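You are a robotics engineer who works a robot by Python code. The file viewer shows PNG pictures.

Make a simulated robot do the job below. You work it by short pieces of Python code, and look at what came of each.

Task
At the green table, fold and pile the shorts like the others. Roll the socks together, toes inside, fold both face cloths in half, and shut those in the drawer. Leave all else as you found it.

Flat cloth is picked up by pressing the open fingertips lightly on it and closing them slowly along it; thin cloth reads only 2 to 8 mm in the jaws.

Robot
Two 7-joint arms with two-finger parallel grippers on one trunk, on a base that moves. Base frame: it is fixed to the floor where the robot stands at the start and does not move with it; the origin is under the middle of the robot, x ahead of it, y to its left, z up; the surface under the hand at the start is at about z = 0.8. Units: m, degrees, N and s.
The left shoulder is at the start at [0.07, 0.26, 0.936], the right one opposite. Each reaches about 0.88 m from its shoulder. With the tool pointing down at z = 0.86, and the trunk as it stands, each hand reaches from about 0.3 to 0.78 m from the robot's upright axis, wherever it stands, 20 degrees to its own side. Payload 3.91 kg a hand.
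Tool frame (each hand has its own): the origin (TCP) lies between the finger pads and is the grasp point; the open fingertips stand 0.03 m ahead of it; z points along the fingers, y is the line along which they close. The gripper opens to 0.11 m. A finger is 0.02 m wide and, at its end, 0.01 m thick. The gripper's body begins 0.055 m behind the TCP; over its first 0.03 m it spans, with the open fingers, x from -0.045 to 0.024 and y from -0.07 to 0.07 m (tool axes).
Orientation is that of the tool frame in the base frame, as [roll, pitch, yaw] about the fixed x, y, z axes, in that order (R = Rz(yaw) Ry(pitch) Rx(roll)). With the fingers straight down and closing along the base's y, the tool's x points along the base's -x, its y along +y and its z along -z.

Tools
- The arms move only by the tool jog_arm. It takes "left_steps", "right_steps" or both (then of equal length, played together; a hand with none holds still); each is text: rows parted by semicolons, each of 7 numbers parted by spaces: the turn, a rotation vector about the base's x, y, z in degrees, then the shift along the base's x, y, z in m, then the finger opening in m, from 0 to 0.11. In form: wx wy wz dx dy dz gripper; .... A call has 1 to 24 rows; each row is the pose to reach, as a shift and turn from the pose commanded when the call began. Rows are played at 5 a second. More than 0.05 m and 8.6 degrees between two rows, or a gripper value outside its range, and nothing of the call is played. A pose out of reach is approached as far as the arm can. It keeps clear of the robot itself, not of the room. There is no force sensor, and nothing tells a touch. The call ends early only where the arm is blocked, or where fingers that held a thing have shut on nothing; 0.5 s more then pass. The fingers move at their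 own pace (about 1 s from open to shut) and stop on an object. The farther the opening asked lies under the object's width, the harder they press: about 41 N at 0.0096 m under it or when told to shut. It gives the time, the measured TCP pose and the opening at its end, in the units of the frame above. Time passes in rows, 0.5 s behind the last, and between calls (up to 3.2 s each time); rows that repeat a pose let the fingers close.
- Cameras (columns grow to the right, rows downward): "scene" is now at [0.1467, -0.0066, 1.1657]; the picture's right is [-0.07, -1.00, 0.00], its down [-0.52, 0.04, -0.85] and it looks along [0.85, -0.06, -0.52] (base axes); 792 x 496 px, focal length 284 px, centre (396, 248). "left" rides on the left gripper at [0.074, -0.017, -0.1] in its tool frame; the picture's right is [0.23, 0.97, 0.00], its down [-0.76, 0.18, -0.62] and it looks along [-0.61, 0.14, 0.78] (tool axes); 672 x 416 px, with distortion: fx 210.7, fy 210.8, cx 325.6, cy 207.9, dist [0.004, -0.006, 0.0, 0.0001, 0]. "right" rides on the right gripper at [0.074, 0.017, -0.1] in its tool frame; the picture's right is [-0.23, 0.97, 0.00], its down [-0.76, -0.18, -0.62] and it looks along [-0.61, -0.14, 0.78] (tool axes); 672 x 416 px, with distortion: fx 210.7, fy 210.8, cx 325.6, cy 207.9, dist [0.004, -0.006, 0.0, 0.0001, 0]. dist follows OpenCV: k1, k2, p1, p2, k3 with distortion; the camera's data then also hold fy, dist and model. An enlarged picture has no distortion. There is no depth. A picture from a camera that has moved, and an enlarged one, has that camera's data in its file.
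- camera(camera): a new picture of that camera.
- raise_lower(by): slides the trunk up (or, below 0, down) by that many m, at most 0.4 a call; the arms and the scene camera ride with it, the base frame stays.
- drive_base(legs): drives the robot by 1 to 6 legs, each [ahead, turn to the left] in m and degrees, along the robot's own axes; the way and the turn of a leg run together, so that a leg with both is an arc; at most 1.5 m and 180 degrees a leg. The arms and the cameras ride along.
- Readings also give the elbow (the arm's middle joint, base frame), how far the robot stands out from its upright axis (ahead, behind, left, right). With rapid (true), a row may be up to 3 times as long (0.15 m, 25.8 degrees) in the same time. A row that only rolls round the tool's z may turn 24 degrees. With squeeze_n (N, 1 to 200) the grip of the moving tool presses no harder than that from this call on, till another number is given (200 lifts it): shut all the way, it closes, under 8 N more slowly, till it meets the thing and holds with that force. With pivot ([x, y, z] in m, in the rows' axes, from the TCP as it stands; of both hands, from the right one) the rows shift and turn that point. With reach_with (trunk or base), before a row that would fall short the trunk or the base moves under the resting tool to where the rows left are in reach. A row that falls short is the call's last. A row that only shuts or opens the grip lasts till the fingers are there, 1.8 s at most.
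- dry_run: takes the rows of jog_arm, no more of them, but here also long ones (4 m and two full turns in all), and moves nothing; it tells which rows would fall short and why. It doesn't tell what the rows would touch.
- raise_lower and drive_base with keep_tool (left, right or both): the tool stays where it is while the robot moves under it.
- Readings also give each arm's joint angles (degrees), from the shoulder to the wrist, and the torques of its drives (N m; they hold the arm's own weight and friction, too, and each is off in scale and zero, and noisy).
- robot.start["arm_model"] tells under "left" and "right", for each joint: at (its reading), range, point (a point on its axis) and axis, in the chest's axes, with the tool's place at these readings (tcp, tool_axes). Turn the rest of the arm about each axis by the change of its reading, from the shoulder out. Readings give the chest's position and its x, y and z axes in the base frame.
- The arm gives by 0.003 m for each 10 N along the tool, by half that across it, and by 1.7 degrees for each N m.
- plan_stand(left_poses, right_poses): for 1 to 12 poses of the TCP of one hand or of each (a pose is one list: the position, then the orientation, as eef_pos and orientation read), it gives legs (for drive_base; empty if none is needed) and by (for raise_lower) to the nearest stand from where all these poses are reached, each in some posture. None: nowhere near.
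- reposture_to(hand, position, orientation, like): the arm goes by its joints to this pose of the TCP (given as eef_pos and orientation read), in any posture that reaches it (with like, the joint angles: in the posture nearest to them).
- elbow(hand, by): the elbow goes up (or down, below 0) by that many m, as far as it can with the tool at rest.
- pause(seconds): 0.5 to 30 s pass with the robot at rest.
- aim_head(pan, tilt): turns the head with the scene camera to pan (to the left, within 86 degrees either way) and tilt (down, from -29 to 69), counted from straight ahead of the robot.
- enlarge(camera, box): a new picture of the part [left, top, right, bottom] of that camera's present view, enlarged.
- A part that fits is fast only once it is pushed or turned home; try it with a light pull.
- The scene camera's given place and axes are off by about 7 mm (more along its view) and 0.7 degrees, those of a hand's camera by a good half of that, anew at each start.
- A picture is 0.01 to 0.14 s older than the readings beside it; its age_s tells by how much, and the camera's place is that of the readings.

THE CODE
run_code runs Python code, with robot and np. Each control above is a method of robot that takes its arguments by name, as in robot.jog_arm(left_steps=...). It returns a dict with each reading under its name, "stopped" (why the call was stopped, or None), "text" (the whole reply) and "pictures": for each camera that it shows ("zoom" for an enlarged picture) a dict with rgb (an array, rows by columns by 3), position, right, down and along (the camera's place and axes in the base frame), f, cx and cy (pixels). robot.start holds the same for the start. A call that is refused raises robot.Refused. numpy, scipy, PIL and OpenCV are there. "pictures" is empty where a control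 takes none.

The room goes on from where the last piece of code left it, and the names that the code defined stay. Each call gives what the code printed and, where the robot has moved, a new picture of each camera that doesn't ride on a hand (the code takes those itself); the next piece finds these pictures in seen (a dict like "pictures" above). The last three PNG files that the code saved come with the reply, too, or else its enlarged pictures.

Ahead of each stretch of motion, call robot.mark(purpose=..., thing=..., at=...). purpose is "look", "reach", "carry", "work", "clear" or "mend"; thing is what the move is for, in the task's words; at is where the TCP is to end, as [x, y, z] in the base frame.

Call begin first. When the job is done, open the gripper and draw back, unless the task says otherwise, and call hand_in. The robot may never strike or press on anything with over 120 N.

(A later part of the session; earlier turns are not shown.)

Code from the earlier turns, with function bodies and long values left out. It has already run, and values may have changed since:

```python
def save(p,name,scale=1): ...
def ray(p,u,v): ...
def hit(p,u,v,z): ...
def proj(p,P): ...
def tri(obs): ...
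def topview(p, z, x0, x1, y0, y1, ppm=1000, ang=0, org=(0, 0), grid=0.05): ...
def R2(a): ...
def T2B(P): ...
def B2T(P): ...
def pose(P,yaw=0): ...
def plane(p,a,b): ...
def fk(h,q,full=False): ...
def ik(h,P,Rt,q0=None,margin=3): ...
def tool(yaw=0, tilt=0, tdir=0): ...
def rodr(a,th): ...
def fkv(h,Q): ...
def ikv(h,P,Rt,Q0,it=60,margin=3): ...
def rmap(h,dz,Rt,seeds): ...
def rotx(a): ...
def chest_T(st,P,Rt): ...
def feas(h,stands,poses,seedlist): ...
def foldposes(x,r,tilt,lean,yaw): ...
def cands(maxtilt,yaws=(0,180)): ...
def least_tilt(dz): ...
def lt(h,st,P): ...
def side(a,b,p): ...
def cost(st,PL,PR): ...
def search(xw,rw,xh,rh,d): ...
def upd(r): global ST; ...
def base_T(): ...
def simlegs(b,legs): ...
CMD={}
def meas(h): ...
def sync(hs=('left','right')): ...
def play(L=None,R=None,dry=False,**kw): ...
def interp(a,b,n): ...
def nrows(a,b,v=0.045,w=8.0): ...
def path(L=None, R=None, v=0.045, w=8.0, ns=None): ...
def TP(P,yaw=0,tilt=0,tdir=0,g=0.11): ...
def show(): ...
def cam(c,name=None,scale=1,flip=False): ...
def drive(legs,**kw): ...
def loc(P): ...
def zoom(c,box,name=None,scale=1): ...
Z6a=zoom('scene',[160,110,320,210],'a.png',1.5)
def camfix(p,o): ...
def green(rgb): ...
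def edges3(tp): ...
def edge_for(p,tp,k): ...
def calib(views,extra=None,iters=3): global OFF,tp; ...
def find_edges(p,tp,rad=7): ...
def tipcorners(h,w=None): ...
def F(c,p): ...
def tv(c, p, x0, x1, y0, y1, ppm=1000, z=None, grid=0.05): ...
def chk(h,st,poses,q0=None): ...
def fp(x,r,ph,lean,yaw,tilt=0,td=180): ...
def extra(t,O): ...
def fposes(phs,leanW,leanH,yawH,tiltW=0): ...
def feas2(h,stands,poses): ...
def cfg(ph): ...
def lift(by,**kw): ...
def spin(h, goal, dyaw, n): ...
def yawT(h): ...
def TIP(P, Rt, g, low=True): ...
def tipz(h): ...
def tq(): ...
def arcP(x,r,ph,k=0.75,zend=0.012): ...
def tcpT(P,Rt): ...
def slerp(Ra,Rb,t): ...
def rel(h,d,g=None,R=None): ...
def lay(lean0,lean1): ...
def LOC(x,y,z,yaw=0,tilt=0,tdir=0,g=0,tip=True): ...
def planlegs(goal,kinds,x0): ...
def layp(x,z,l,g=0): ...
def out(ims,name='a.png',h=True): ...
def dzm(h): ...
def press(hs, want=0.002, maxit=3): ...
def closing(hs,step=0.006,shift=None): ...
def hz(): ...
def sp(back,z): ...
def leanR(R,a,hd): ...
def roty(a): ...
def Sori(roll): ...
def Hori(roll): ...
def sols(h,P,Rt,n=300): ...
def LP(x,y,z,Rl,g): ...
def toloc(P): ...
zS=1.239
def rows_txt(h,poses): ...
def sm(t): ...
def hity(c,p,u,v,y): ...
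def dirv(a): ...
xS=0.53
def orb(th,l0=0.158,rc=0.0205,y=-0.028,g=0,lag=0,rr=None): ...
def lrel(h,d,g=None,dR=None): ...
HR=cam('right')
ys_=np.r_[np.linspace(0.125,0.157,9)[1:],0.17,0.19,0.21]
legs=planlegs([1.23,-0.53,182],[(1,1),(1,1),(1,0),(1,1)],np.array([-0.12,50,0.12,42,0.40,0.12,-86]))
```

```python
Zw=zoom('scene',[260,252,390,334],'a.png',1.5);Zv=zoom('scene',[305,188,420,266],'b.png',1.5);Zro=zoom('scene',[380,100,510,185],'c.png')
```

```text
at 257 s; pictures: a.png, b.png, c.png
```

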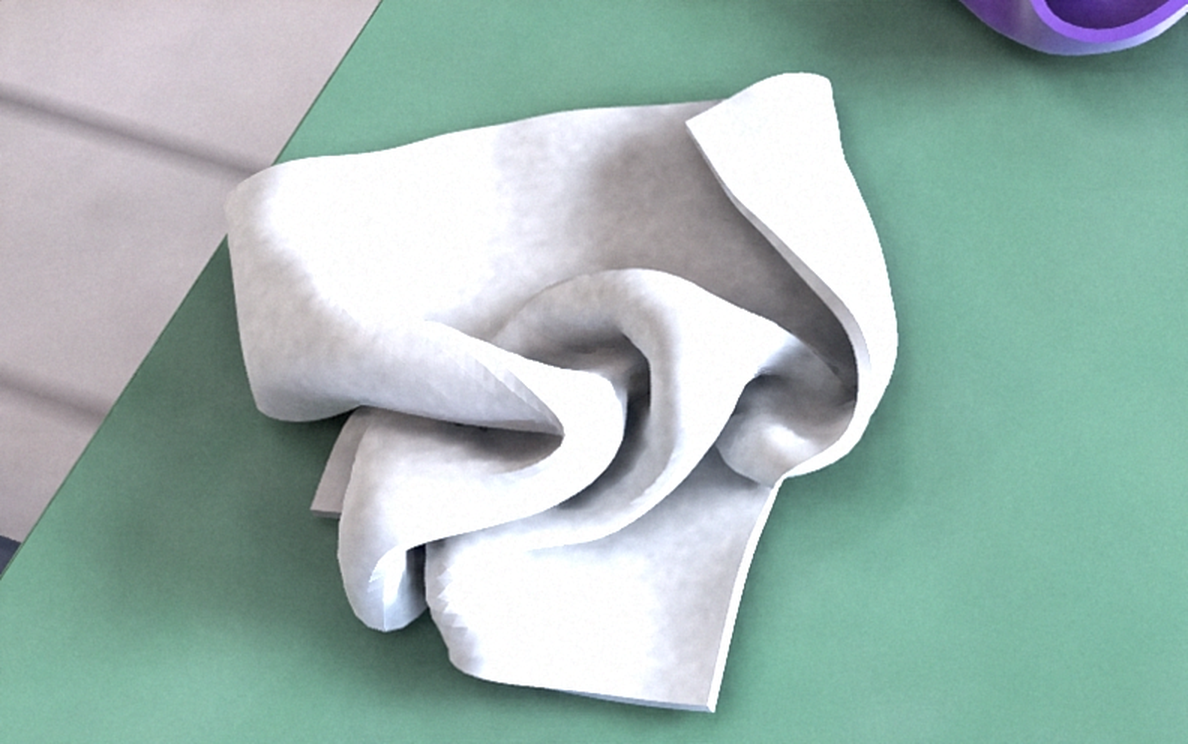

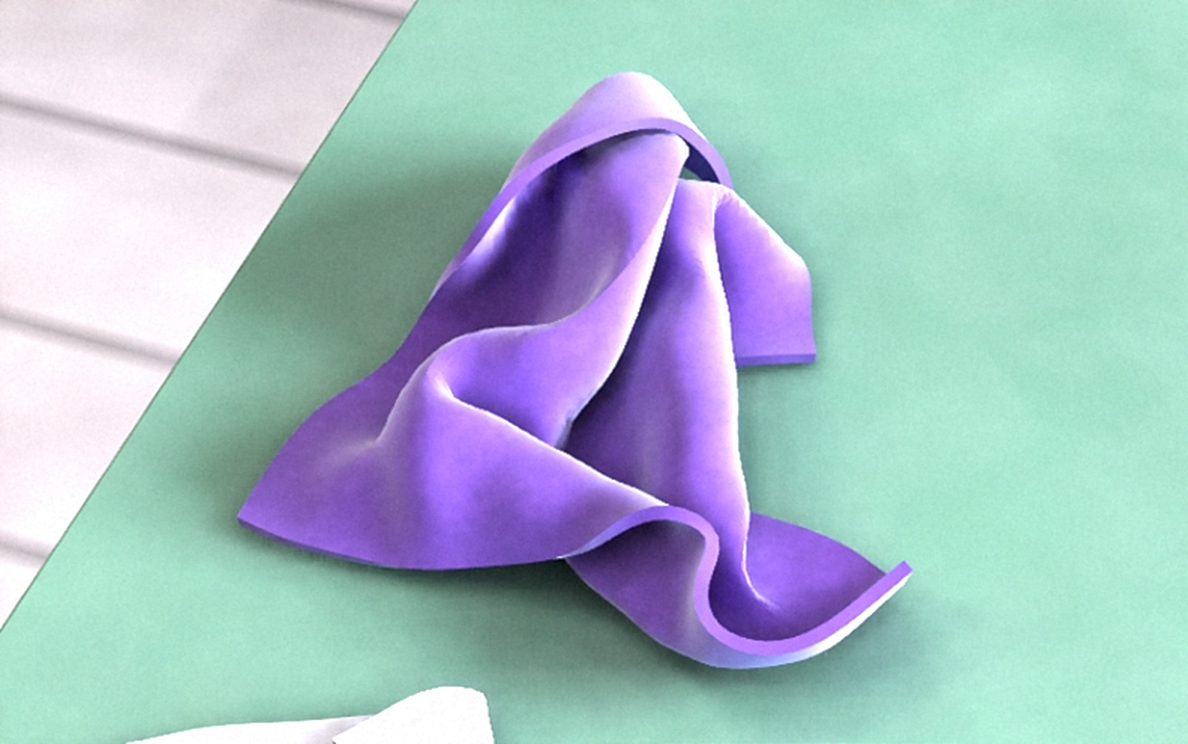

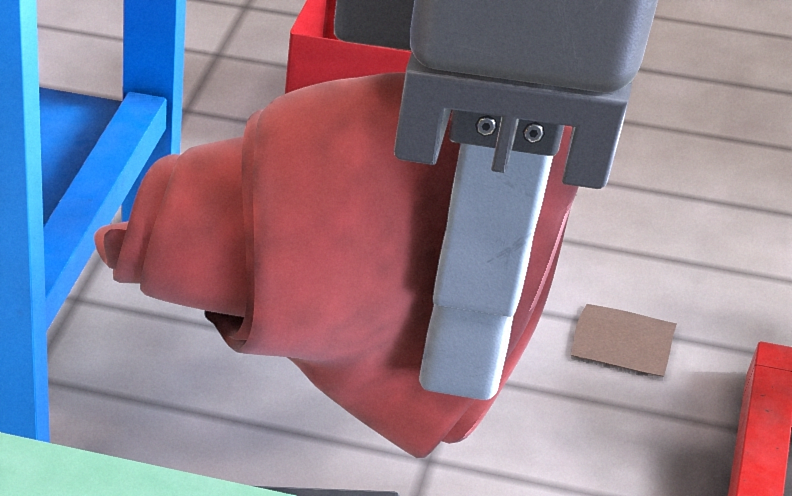

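```python
for n,a_,b_ in (('W1',(Zw,712,708),(Z6a,415,683)),('W2',(Zw,690,123),(Z6a,546,407)),('W2fold',(Zw,815,75),(Z6a,640,397)),('Wedge',(Zw,778,480),(Z6a,535,572)),('P1',(Zv,238,518),(Z6a,578,316)),('P2',(Zv,908,567),(Z6a,898,353)),('P3',(Zv,815,358),(Z6a,952,280))):
    X,res=tri([(F('scene',p),u/1.5,v/1.5) for p,u,v in (a_,b_)]);print(n,B2T(X).round(3),res)
robot.mark(purpose='carry',thing='sock roll, to wait near the drawer',at=list(T2B([0.84,-0.07,0.845])))
lift(-0.13)
RP=tool(-90,12,0)
g1=TP([0.835,-0.08,0.93],-90,12,0,0);g2=TP([0.84,-0.07,0.846],-90,12,0,0)
# left: undo the wrist's winding and point down
n=20;ts=np.arange(1,n+1)/n;P0=toloc(CMD['left'][0]);P1=toloc(T2B([0.74,-0.86,1.02]))
Lr=[LP(*(P0+(P1-P0)*sm(t)),rotx(90*sm(t))@Sori(428-158*t),0.0175+0.03*t) for t in ts]
m=interp(CMD['right'],g1,2)[0];m[0][2]+=0.04
Rr=interp(CMD['right'],m,7)+interp(m,g1,8)+interp(g1,g2,5)
t=play(Lr,Rr,dry=True);print(t)
assert 'fall short:' not in t
play(Lr,Rr,rapid=True);show()
HL=cam('left');out([HL['rgb'],cam('right')['rgb']],'a.png')
```

```text
W1 [ 0.898 -0.779  0.804] [0.0001 0.0001]
W2 [ 0.734 -0.861  0.824] [0.0003 0.0003]
W2fold [ 0.701 -0.834  0.818] [0.0002 0.0002]
Wedge [ 0.823 -0.79   0.805] [0.006 0.006]
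P1 [ 0.653 -0.939  0.803] [0.0004 0.0004]
P2 [ 0.629 -0.717  0.838] [0.0007 0.0007]
P3 [ 0.528 -0.784  0.802] [0.0002 0.0002]
every row is in reach
left T [ 0.7393 -0.8588  1.0189] err mm [-0.5  1.3 -1.1] w 0.0462 q [125.2, 37.2, -123.3, 106.5, -72.2, 23.3, -24.9]
right T [ 0.8389 -0.0696  0.8449] err mm [-1.1  0.5 -1.1] w 0.0141 q [111.1, 65.2, -133.6, 112.0, -72.6, 8.1, 46.2]
base [  1.232  -0.527 183.1  ] chest z 1.1638
at 264 s; pictures: scene, a.png
```

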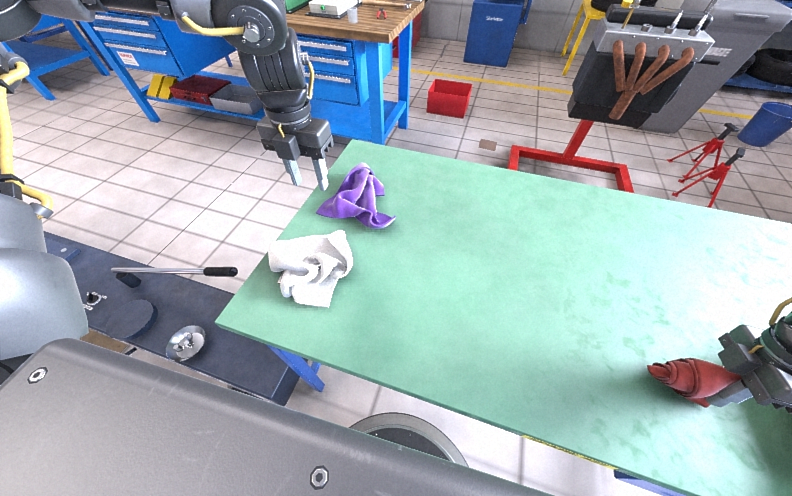

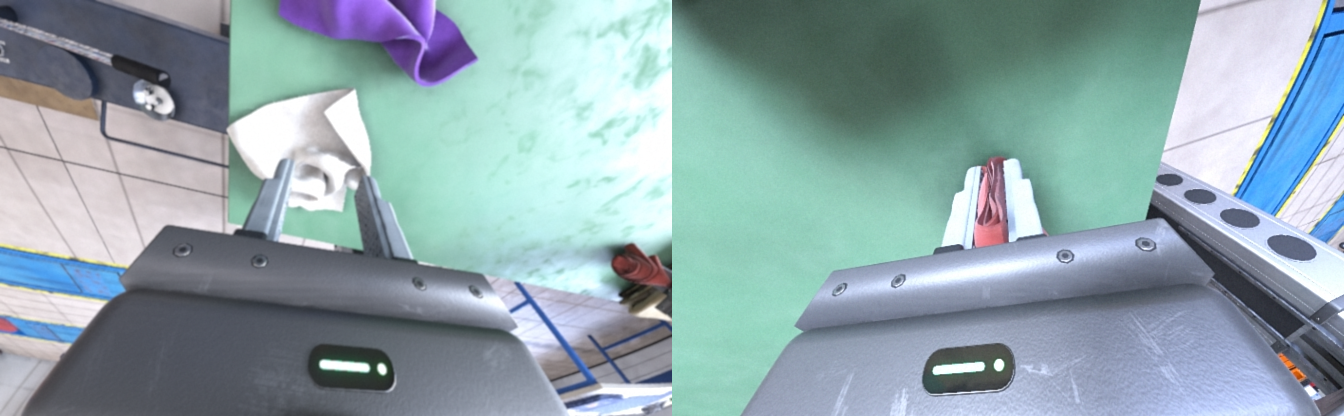

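```python
robot.mark(purpose='clear',thing='sock roll',at=list(T2B([0.82,-0.09,0.96])))
Rr=[rel('right',[0,0,0.001*i],g) for i,g in enumerate((0.022,0.03,0.04,0.05,0.062,0.075,0.09,0.1))]
Rr+=interp(Rr[-1],TP([0.83,-0.065,0.95],-90,5,0,0.1),4)
play(R=Rr,squeeze_n=200);show()
zoom('scene',[620,320,780,430],'b.png',1.3);out([zoom('left',[570,210,672,320])['rgb'],cam('right')['rgb']],'a.png')
```

```text
left T [ 0.7397 -0.8596  1.0187] err mm [-0.2  0.4 -1.3] w 0.0462 q [125.3, 37.3, -123.2, 106.4, -72.2, 23.4, -25.1]
right T [ 0.8299 -0.0652  0.9494] err mm [-0.2 -0.2 -0.6] w 0.1003 q [131.1, 69.3, -133.1, 118.9, -83.5, 13.4, 47.8]
base [  1.232  -0.527 183.1  ] chest z 1.1629
at 272 s; pictures: scene, b.png, a.png
```

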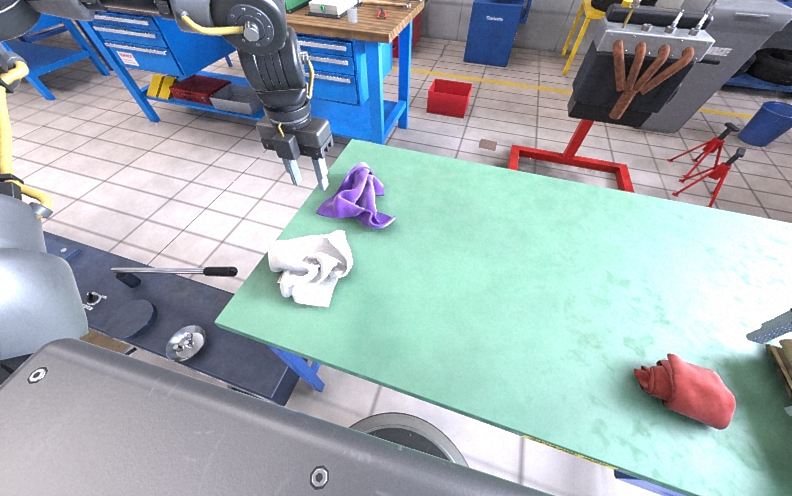

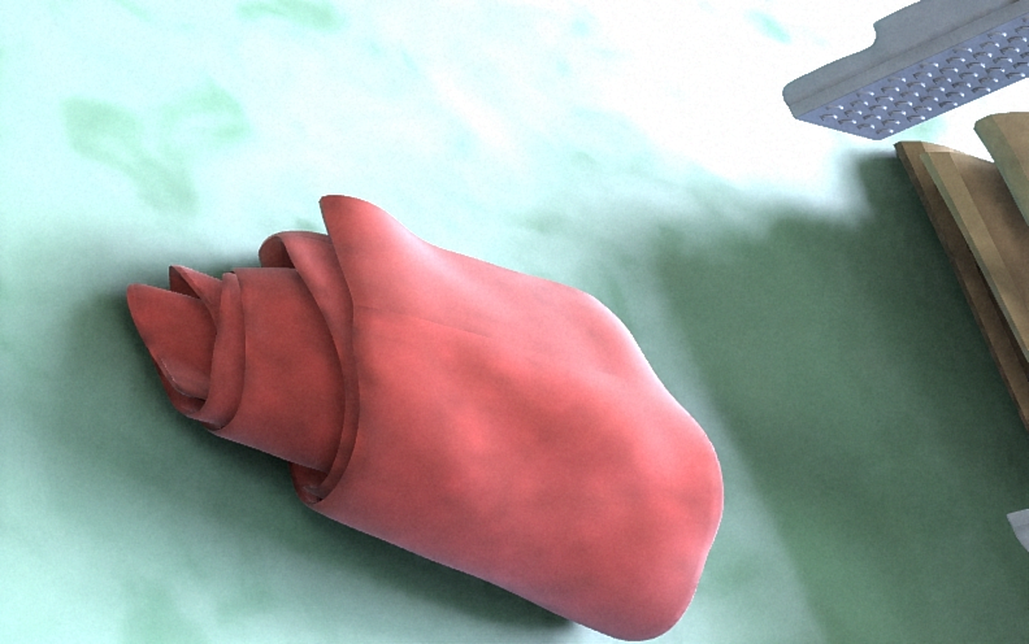

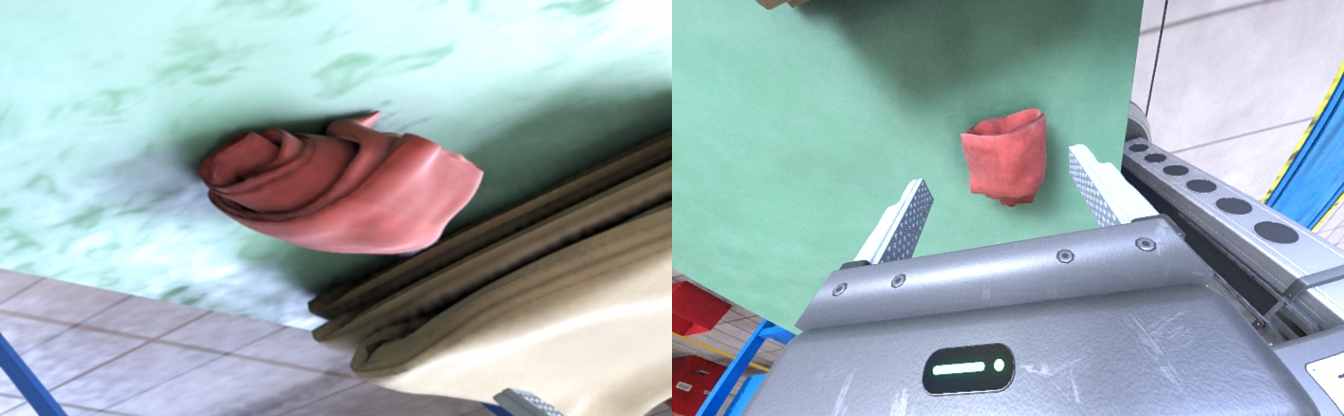

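```python
Zr=zoom('right',[270,90,400,220],'b.png',1.6)
Zl=zoom('left',[210,70,400,230],'c.png',1.8);S9=cam('scene');Zw2=zoom('scene',[250,220,380,315],'a.png',1.4)
```

```text
at 272 s; pictures: b.png, c.png, a.png
```

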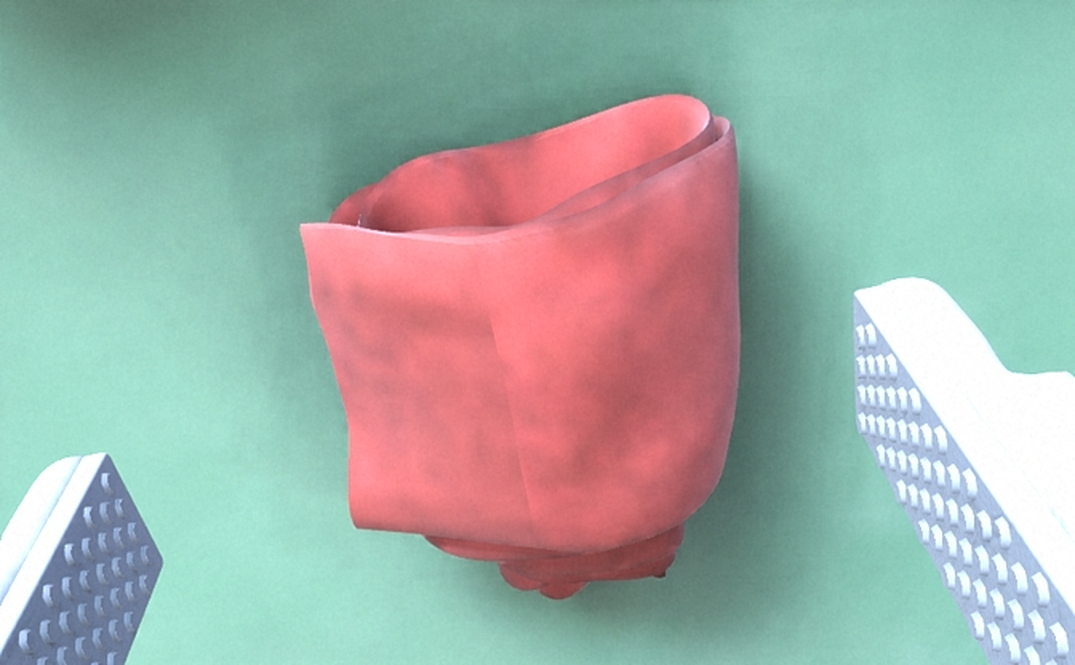

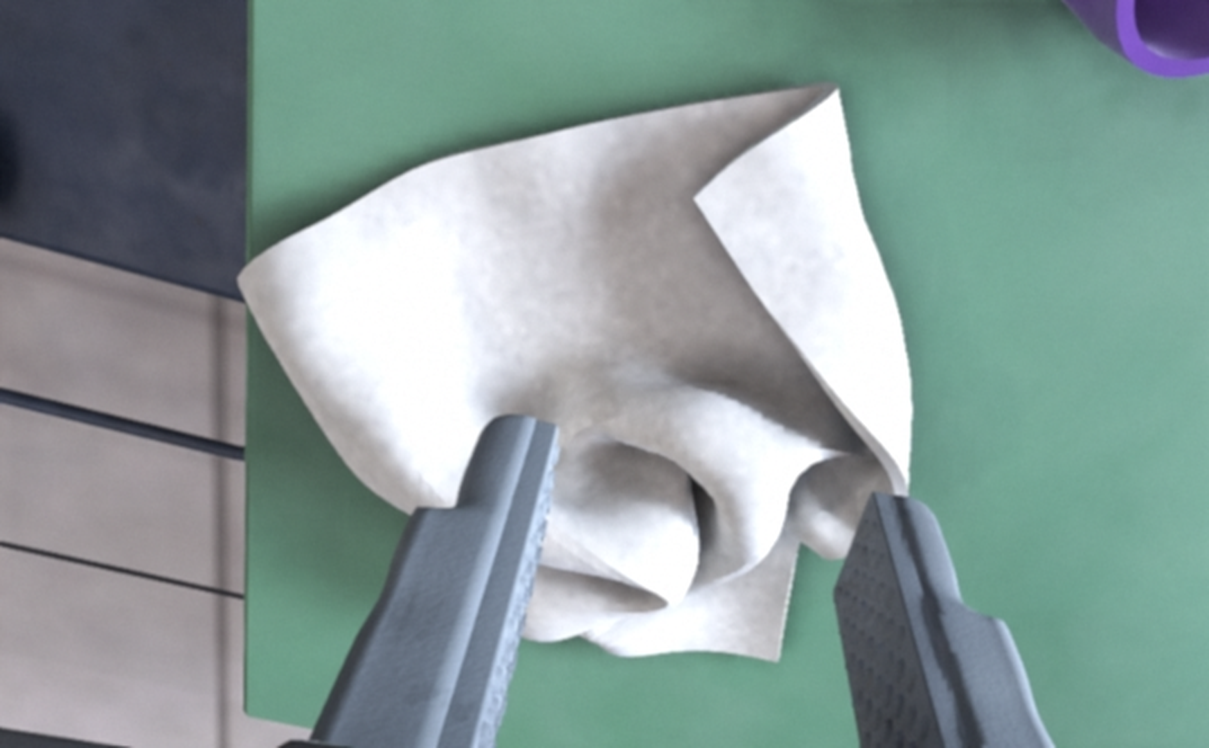

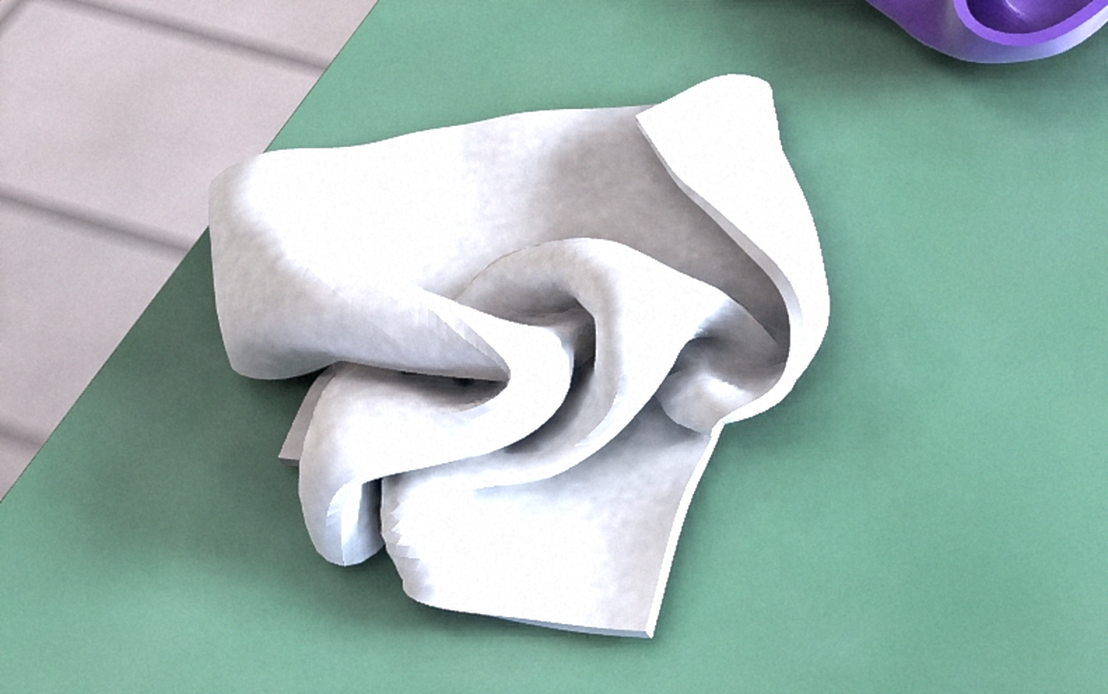

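```python
X,res=tri([(F('scene',Zw2),652/1.4,635/1.4),(F('left',Zl),778/1.8,660/1.8)]);print('W1',B2T(X).round(3),res)
print('edge',B2T(hit(F('scene',Zw2),672/1.4,545/1.4,0.804)).round(3),B2T(hit(F('scene',Zw2),560/1.4,630/1.4,0.804)).round(3))
RL=tool(2,4,272);G=0.042;pL=np.array([0.882,-0.779-0.010])
gR=TP([0.72,-0.33,1.03],-90,0,0,0.06)
gL=TIP([*pL,0.86],RL,G);mL=interp(CMD['left'],gL,2)[0];mL[0][2]+=0.02
a=path([mL,gL],[interp(CMD['right'],gR,2)[0],gR]);t=play(a['L']+[TIP([*pL,0.8],RL,G)],a['R']+[gR],dry=True);print(t)
assert 'fall short:' not in t
robot.mark(purpose='reach',thing='white face cloth: corner',at=list(TIP([*pL,0.801],RL,G)[0]))
play(**a);show()
HL=cam('left');out([HL['rgb'],tv('left',HL,0.80,0.95,-0.87,-0.72,ppm=2770,z=0.804,grid=0.02)])
```

```text
W1 [ 0.9   -0.778  0.809] [0.0009 0.0009]
edge [ 0.869 -0.787  0.804] [ 0.905 -0.806  0.804]
every row is in reach
left T [ 0.8813 -0.7868  0.891 ] err mm [-0.6  0.2 -1.1] w 0.0433 q [110.1, 30.3, -122.3, 139.3, -66.5, -3.5, 12.3]
right T [ 0.7193 -0.3297  1.0291] err mm [-0.7  0.4 -0.9] w 0.0604 q [123.3, 29.0, -116.5, 108.6, -71.9, 24.5, 80.2]
base [  1.232  -0.527 183.1  ] chest z 1.1645
at 275 s; pictures: scene, a.png
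```

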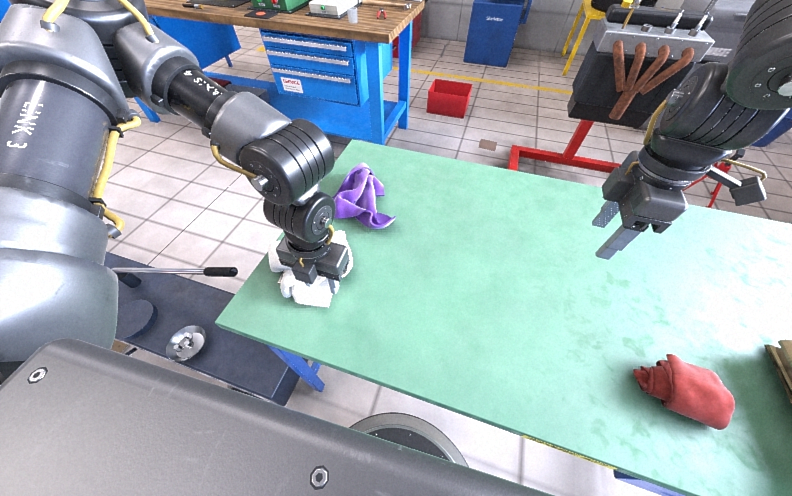

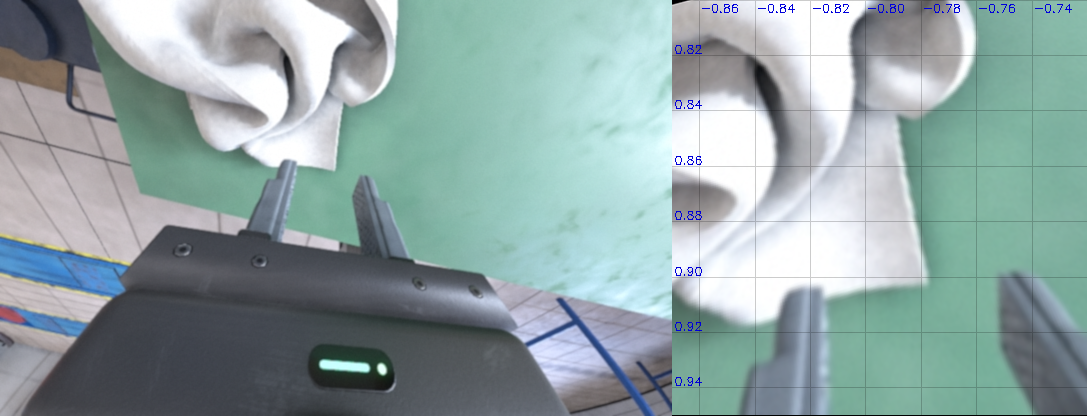

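```python
RL=tool(8,4,278);G=0.038;pL=np.array([0.888,-0.7875])
play(**path(L=[TIP([*pL,z],RL,G) for z in (0.815,0.7995)],v=[0.022,0.006]));tq()
robot.mark(purpose='work',thing='white face cloth: pinch corner',at=list(CMD['left'][0]))
closing(['left'],step=0.005,shift={'left':[0.001,-0.011,-0.0008]});show();tq()
out([zoom('left',[200,90,460,250])['rgb']])
```

```text
left tipz 0.8001 dz mm 0.7 tq [18.37, -1.83, 3.99, 0.23, 0.01, -0.18, -0.18]
    right tipz 0.9992 dz mm -0.7 tq [16.72, -1.15, 5.81, -2.46, -0.13, 0.22, -0.13]
left T [ 0.8879 -0.7945  0.8331] err mm [-0.5  2.1  2.5] w 0.0026 q [101.7, 30.2, -126.4, 136.1, -64.9, -13.2, 15.0]
right T [ 0.7199 -0.3291  1.0292] err mm [ 0.   0.9 -0.8] w 0.0604 q [123.4, 29.0, -116.5, 108.6, -71.9, 24.6, 80.2]
base [  1.232  -0.527 183.   ] chest z 1.1635
    left tipz 0.8023 dz mm 2.5 tq [16.21, -0.23, 1.48, -0.24, -0.48, 0.18, -0.07]
    right tipz 0.9991 dz mm -0.8 tq [17.32, -1.55, 6.51, -2.78, -0.23, 0.25, -0.04]
at 278 s; pictures: scene, a.png
```

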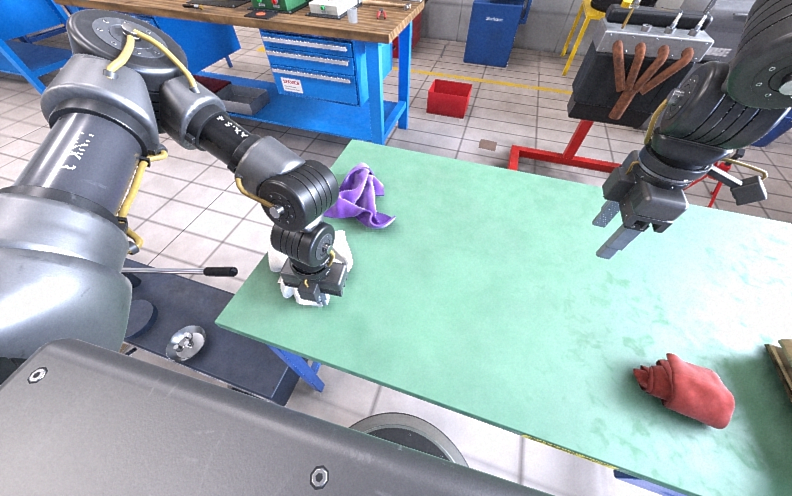

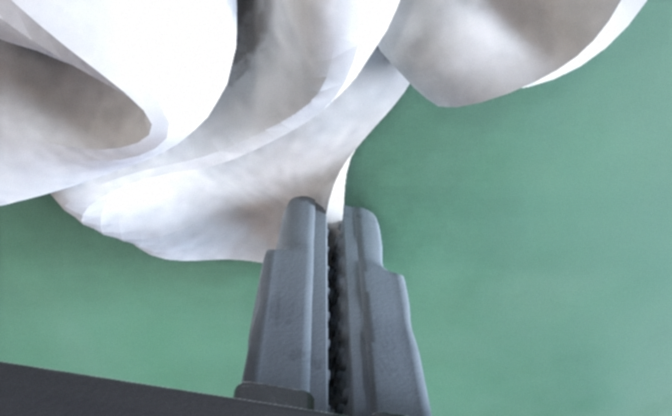

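```python
W=[TIP([0.885,-0.79,0.84],tool(5),0),TIP([0.84,-0.76,1.0],tool(-25),0),TIP([0.78,-0.70,1.13],tool(-60),0),TIP([0.74,-0.64,1.20],tool(-90),0)]
a=path(L=W,v=[0.02,0.035,0.035,0.03]);t=play(**a,dry=True);print(t)
assert 'fall short:' not in t
robot.mark(purpose='carry',thing='white face cloth: lift by a corner',at=list(W[-1][0]))
play(**a);upd(robot.aim_head(pan=0,tilt=42));show()
zoom('scene',[200,50,520,330],'b.png',1.7);out([cam('left')['rgb'],cam('right')['rgb']],'a.png')
```

```text
every row is in reach
left T [ 0.7396 -0.6386  1.2287] err mm [-0.2  1.5 -1.3] w 0.0026 q [147.6, 2.4, -125.7, 83.6, -67.1, 60.6, -108.2]
right T [ 0.7192 -0.3297  1.029 ] err mm [-0.8  0.4 -1. ] w 0.0604 q [123.4, 29.0, -116.5, 108.6, -71.9, 24.6, 80.2]
base [  1.232  -0.527 183.1  ] chest z 1.1635
at 284 s; pictures: scene, b.png, a.png
```

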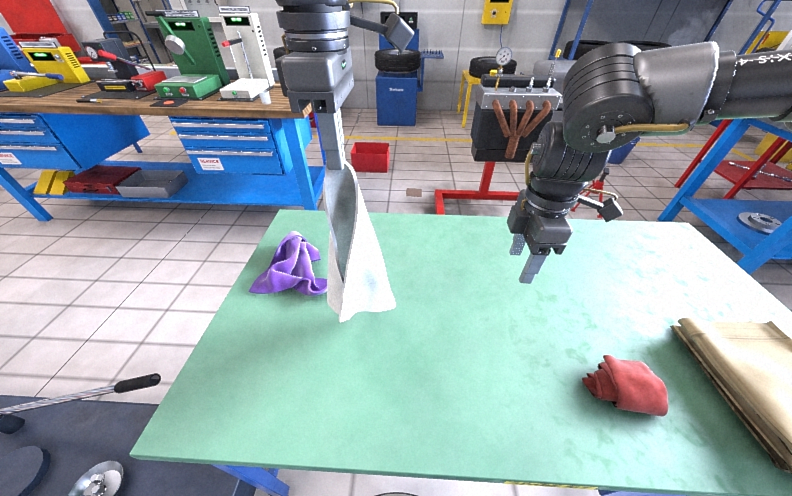

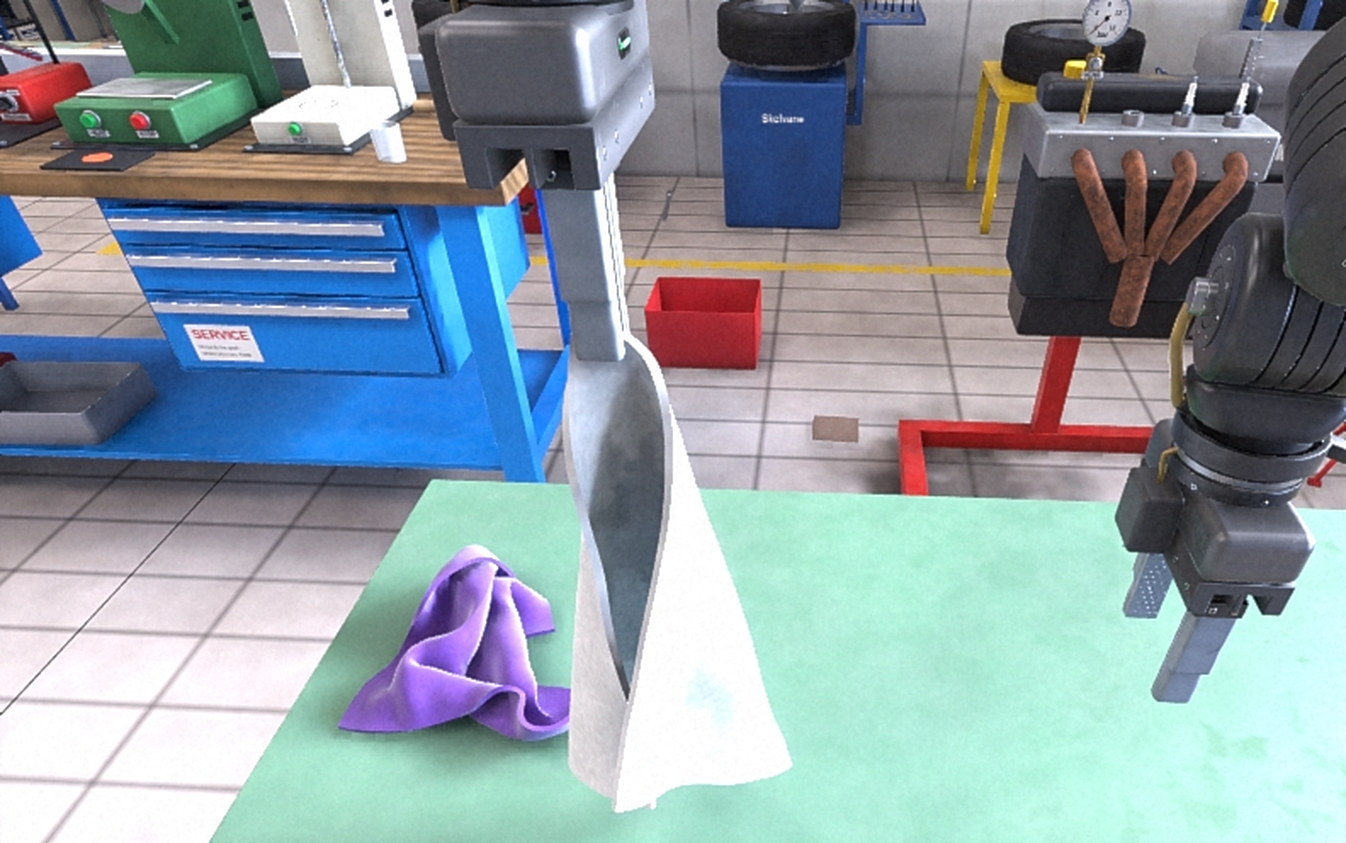

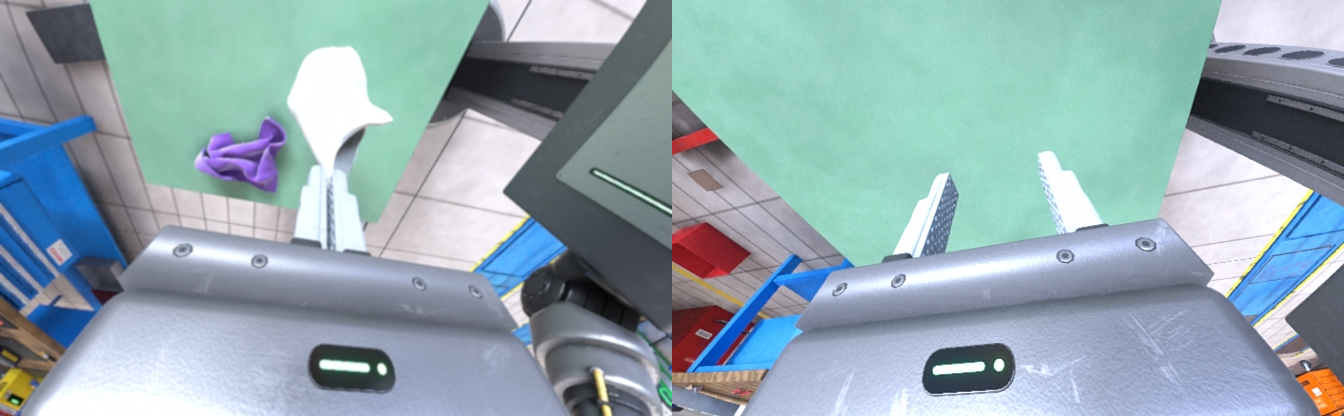

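```python
Zs=zoom('scene',[300,230,420,335],'b.png',1.4);Zl=zoom('left',[270,30,420,190],'a.png',1.8)
S=cam('scene');HL=cam('left')
X,res=tri([(F('scene',S),340.5,321.5),(F('left',HL),392,118)]);print('W2',B2T(X).round(3),res)
for uv in ((350,48),(325,47),(366,80),(368,100)):
    X,res=tri([(F('scene',S),396,308),(F('left',HL),*uv)]);print('right flare',uv,B2T(X).round(3),res)
```

```text
W2 [ 0.844 -0.635  0.986] [0.0053 0.0053]
right flare (350, 48) [ 0.762 -0.559  0.913] [0.0028 0.0028]
right flare (325, 47) [ 0.723 -0.564  0.859] [0.0061 0.0061]
right flare (366, 80) [ 0.793 -0.573  0.96 ] [0.0193 0.0193]
right flare (368, 100) [ 0.803 -0.584  0.98 ] [0.0308 0.0308]
at 289 s; pictures: b.png, a.png
```

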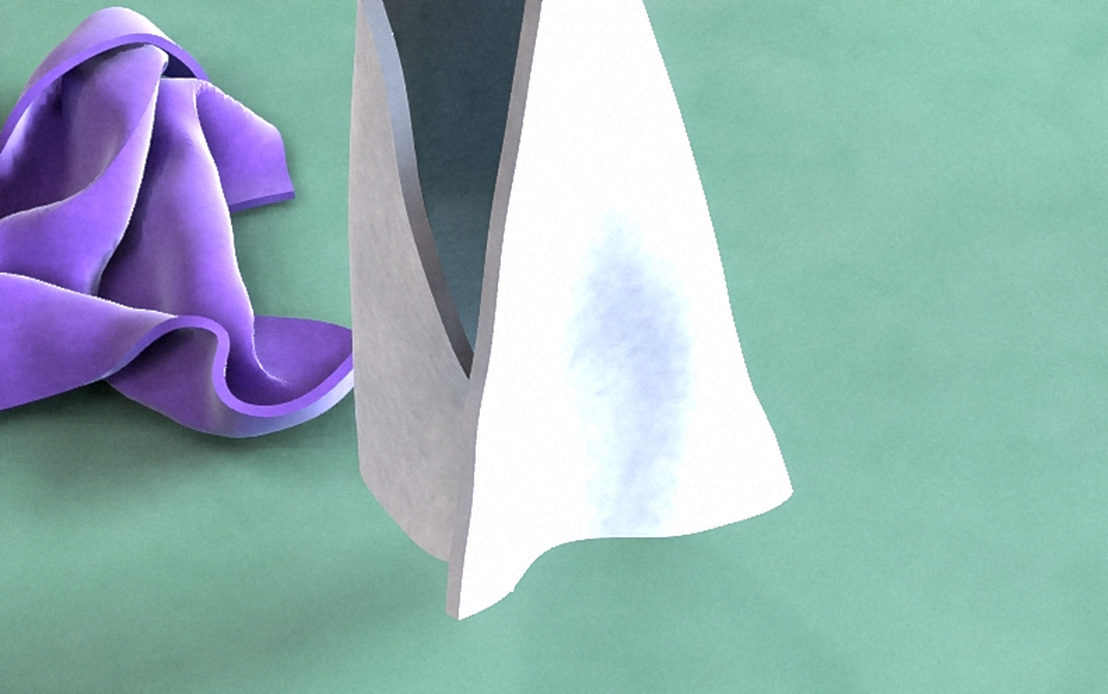

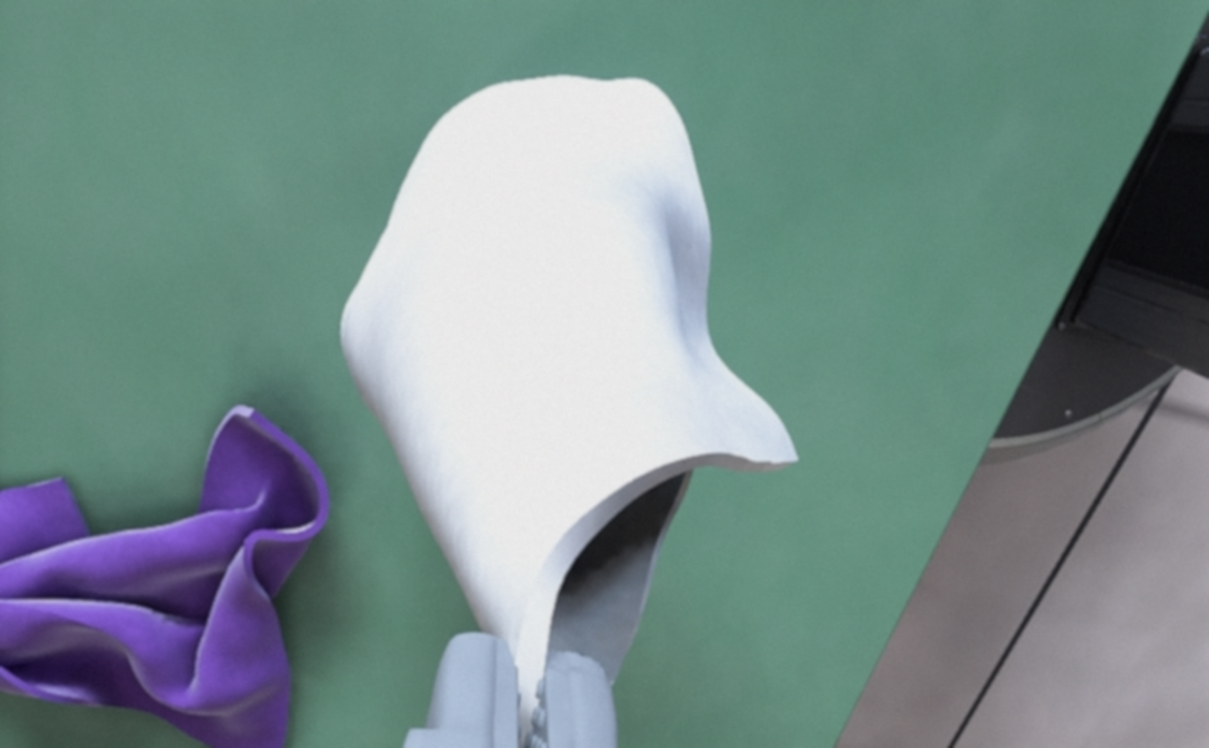

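```python
for a_,b_ in (((455,617),(797,461)),((515,592),(765,398)),((560,542),(715,350)),((478,400),(735,462))):
    X,res=tri([(F('scene',Zs),a_[0]/1.4,a_[1]/1.4),(F('left',Zl),b_[0]/1.8,b_[1]/1.8)]);print(B2T(X).round(3),res)
gL=TIP([0.66,-0.59,1.20],tool(-42),0)
RG=tool(-42,60,228);W2=np.array([0.73,-0.512,0.99])
gR=TIP(W2-RG[:,2]*0.05,RG,0.05,False)
mR=interp(CMD['right'],gR,2)[0];mR[0]+=T2B([0.03,0.02,0]);mL=interp(CMD['left'],gL,2)[0]
a=path([mL,gL],[mR,gR],w=6);t=play(a['L']+[gL],a['R']+[TIP(W2+RG[:,2]*0.03,RG,0.05,False)],dry=True);print(t)
assert 'fall short:' not in t
robot.mark(purpose='reach',thing='white face cloth: next corner',at=list(T2B(W2)))
play(**a);show()
S=cam('scene');HL=cam('left');HR=cam('right');zoom('scene',[300,130,560,330],'b.png',1.5);out([HL['rgb'],HR['rgb']],'a.png')
```

```text
[ 0.843 -0.641  0.981] [0.0067 0.0067]
[ 0.828 -0.628  0.969] [0.0051 0.0051]
[ 0.807 -0.619  0.962] [0.0044 0.0044]
[ 0.81  -0.635  1.024] [0.0061 0.0061]
left hand would fall short: row 14, 15 (row 14: the arm would meet the robot's body; short by 0.005 m and 3.0 degrees; the last pose is in reach with the trunk moved by -0.05 m; with reach_with the robot looks for a place from which the rows are in reach)
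right hand would fall short: row 11, 12, 13, 14 (row 11: joint 3, 4 at its end (1 is at the shoulder); short by 0.008 m and 4.0 degrees; another posture of the arm reaches the last pose; with reach_with the robot looks for a place from which the rows are in reach)
Traceback (most recent call last):
  File "code87", line 9, in <module>
    assert 'fall short:' not in t
           ^^^^^^^^^^^^^^^^^^^^^^
AssertionError
at 289 s; pictures: scene
```

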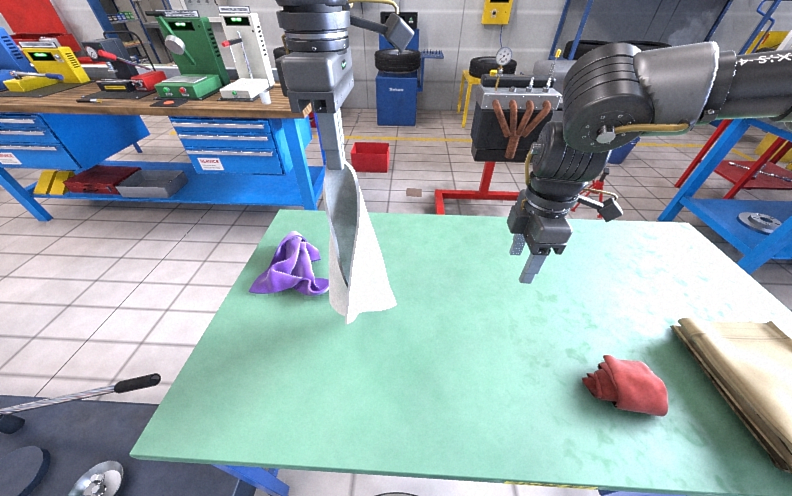

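```python
ok=False
for xh,yh,rot in ((0.63,-0.60,62),(0.62,-0.61,70),(0.60,-0.61,62),(0.60,-0.62,75)):
    gL=TIP([xh,yh,1.185],tool(-90+rot),0)
    W2=np.array([xh+0.103*np.cos(np.radians(rot)),yh+0.103*np.sin(np.radians(rot)),0.968])
    hd=180+rot-10;RG=tool(hd-270,58,hd)
    gR=TIP(W2-RG[:,2]*0.045,RG,0.05,False)
    mR=interp(CMD['right'],gR,2)[0];mR[0]+=T2B([0.0,0.02,0]);mL=interp(CMD['left'],gL,2)[0]
    a=path([mL,gL],[mR,gR],w=5);t=play(a['L']+[gL],a['R']+[TIP(W2+RG[:,2]*0.025,RG,0.05,False)],dry=True);print(xh,rot,t[:200])
    if 'fall short:' not in t: ok=True;break
assert ok
robot.mark(purpose='reach',thing='white face cloth: next corner',at=list(T2B(W2)))
play(**a);show()
zoom('scene',[300,110,560,310],'b.png',1.5);S=cam('scene');HL=cam('left');HR=cam('right');out([HL['rgb'],HR['rgb']],'a.png')
```

```text
0.63 62 left hand would fall short: row 14, 15, 16, 17 (row 14: joint 3 at its end (1 is at the shoulder); short by 0.005 m and 2.0 degrees; another posture of the arm reaches the last pose; with reach_with t
0.62 70 left hand would fall short: row 15, 16, 17, 18, 19 (row 15: joint 3 at its end (1 is at the shoulder); short by 0.008 m and 4.0 degrees; the last pose is in reach with the trunk moved by 0.05 m; with 
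0.6 62 left hand would fall short: row 11, 12, 13, 14, 15, 16, 17 (row 11: joint 3 at its end (1 is at the shoulder); short by 0.005 m and 2.0 degrees; the last pose is in reach with the trunk moved by 0.1 m
0.6 75 left hand would fall short: row 13, 14, 15, 16, 17, 18, 19 (row 13: joint 3 at its end (1 is at the shoulder); short by 0.009 m and 4.0 degrees; the last pose is in reach with the trunk moved by 0.1 m
Traceback (most recent call last):
  File "code88", line 11, in <module>
    assert ok
           ^^
AssertionError
at 289 s; pictures: scene
```

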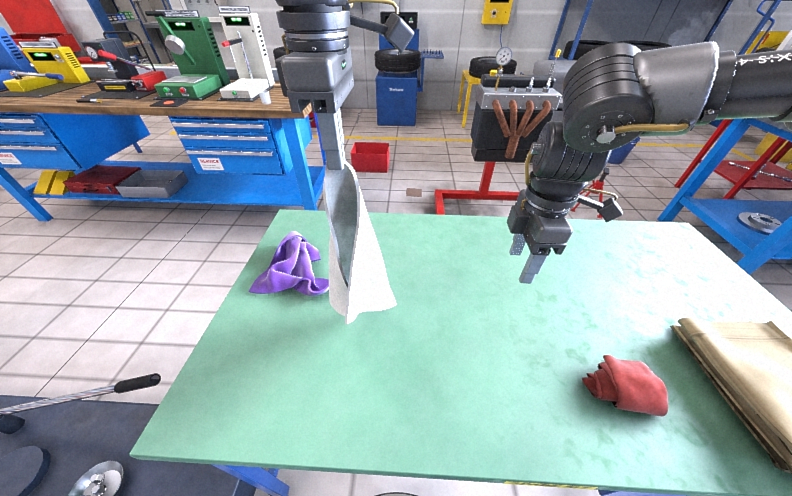

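```python
ok=False
for xh,yh,rot in ((0.68,-0.62,80),(0.69,-0.62,88),(0.70,-0.63,90)):
    gL=TIP([xh,yh,1.185],tool(-90+rot),0)
    W2=np.array([xh+0.103*np.cos(np.radians(rot)),yh+0.103*np.sin(np.radians(rot)),0.968])
    hd=180+rot-10;RG=tool(hd-270,58,hd)
    gR=TIP(W2-RG[:,2]*0.045,RG,0.05,False)
    mR=interp(CMD['right'],gR,2)[0];mR[0]+=T2B([0.0,0.02,0]);mL=interp(CMD['left'],gL,2)[0]
    a=path([mL,gL],[mR,gR],w=5.5);t=play(a['L']+[gL],a['R']+[TIP(W2+RG[:,2]*0.025,RG,0.05,False)],dry=True);print(xh,rot,t[:400])
    if 'fall short:' not in t: ok=True;break
assert ok
robot.mark(purpose='reach',thing='white face cloth: next corner',at=list(T2B(W2)))
play(**a);show()
zoom('scene',[300,110,560,310],'b.png',1.5);S=cam('scene');HL=cam('left');HR=cam('right');out([HL['rgb'],HR['rgb']],'a.png')
```

```text
0.68 80 every row is in reach
left T [ 0.6797 -0.6186  1.2139] err mm [-0.1  1.4 -1.1] w 0.0026 q [140.8, -7.7, -133.9, 64.7, -70.6, 66.1, -40.0]
right T [ 0.7184 -0.4586  1.0068] err mm [-1.2  0.4 -0.9] w 0.0513 q [98.0, 47.7, -105.5, 124.1, -21.3, -8.1, 3.8]
base [  1.232  -0.527 183.1  ] chest z 1.1636
at 295 s; pictures: scene, b.png, a.png
```

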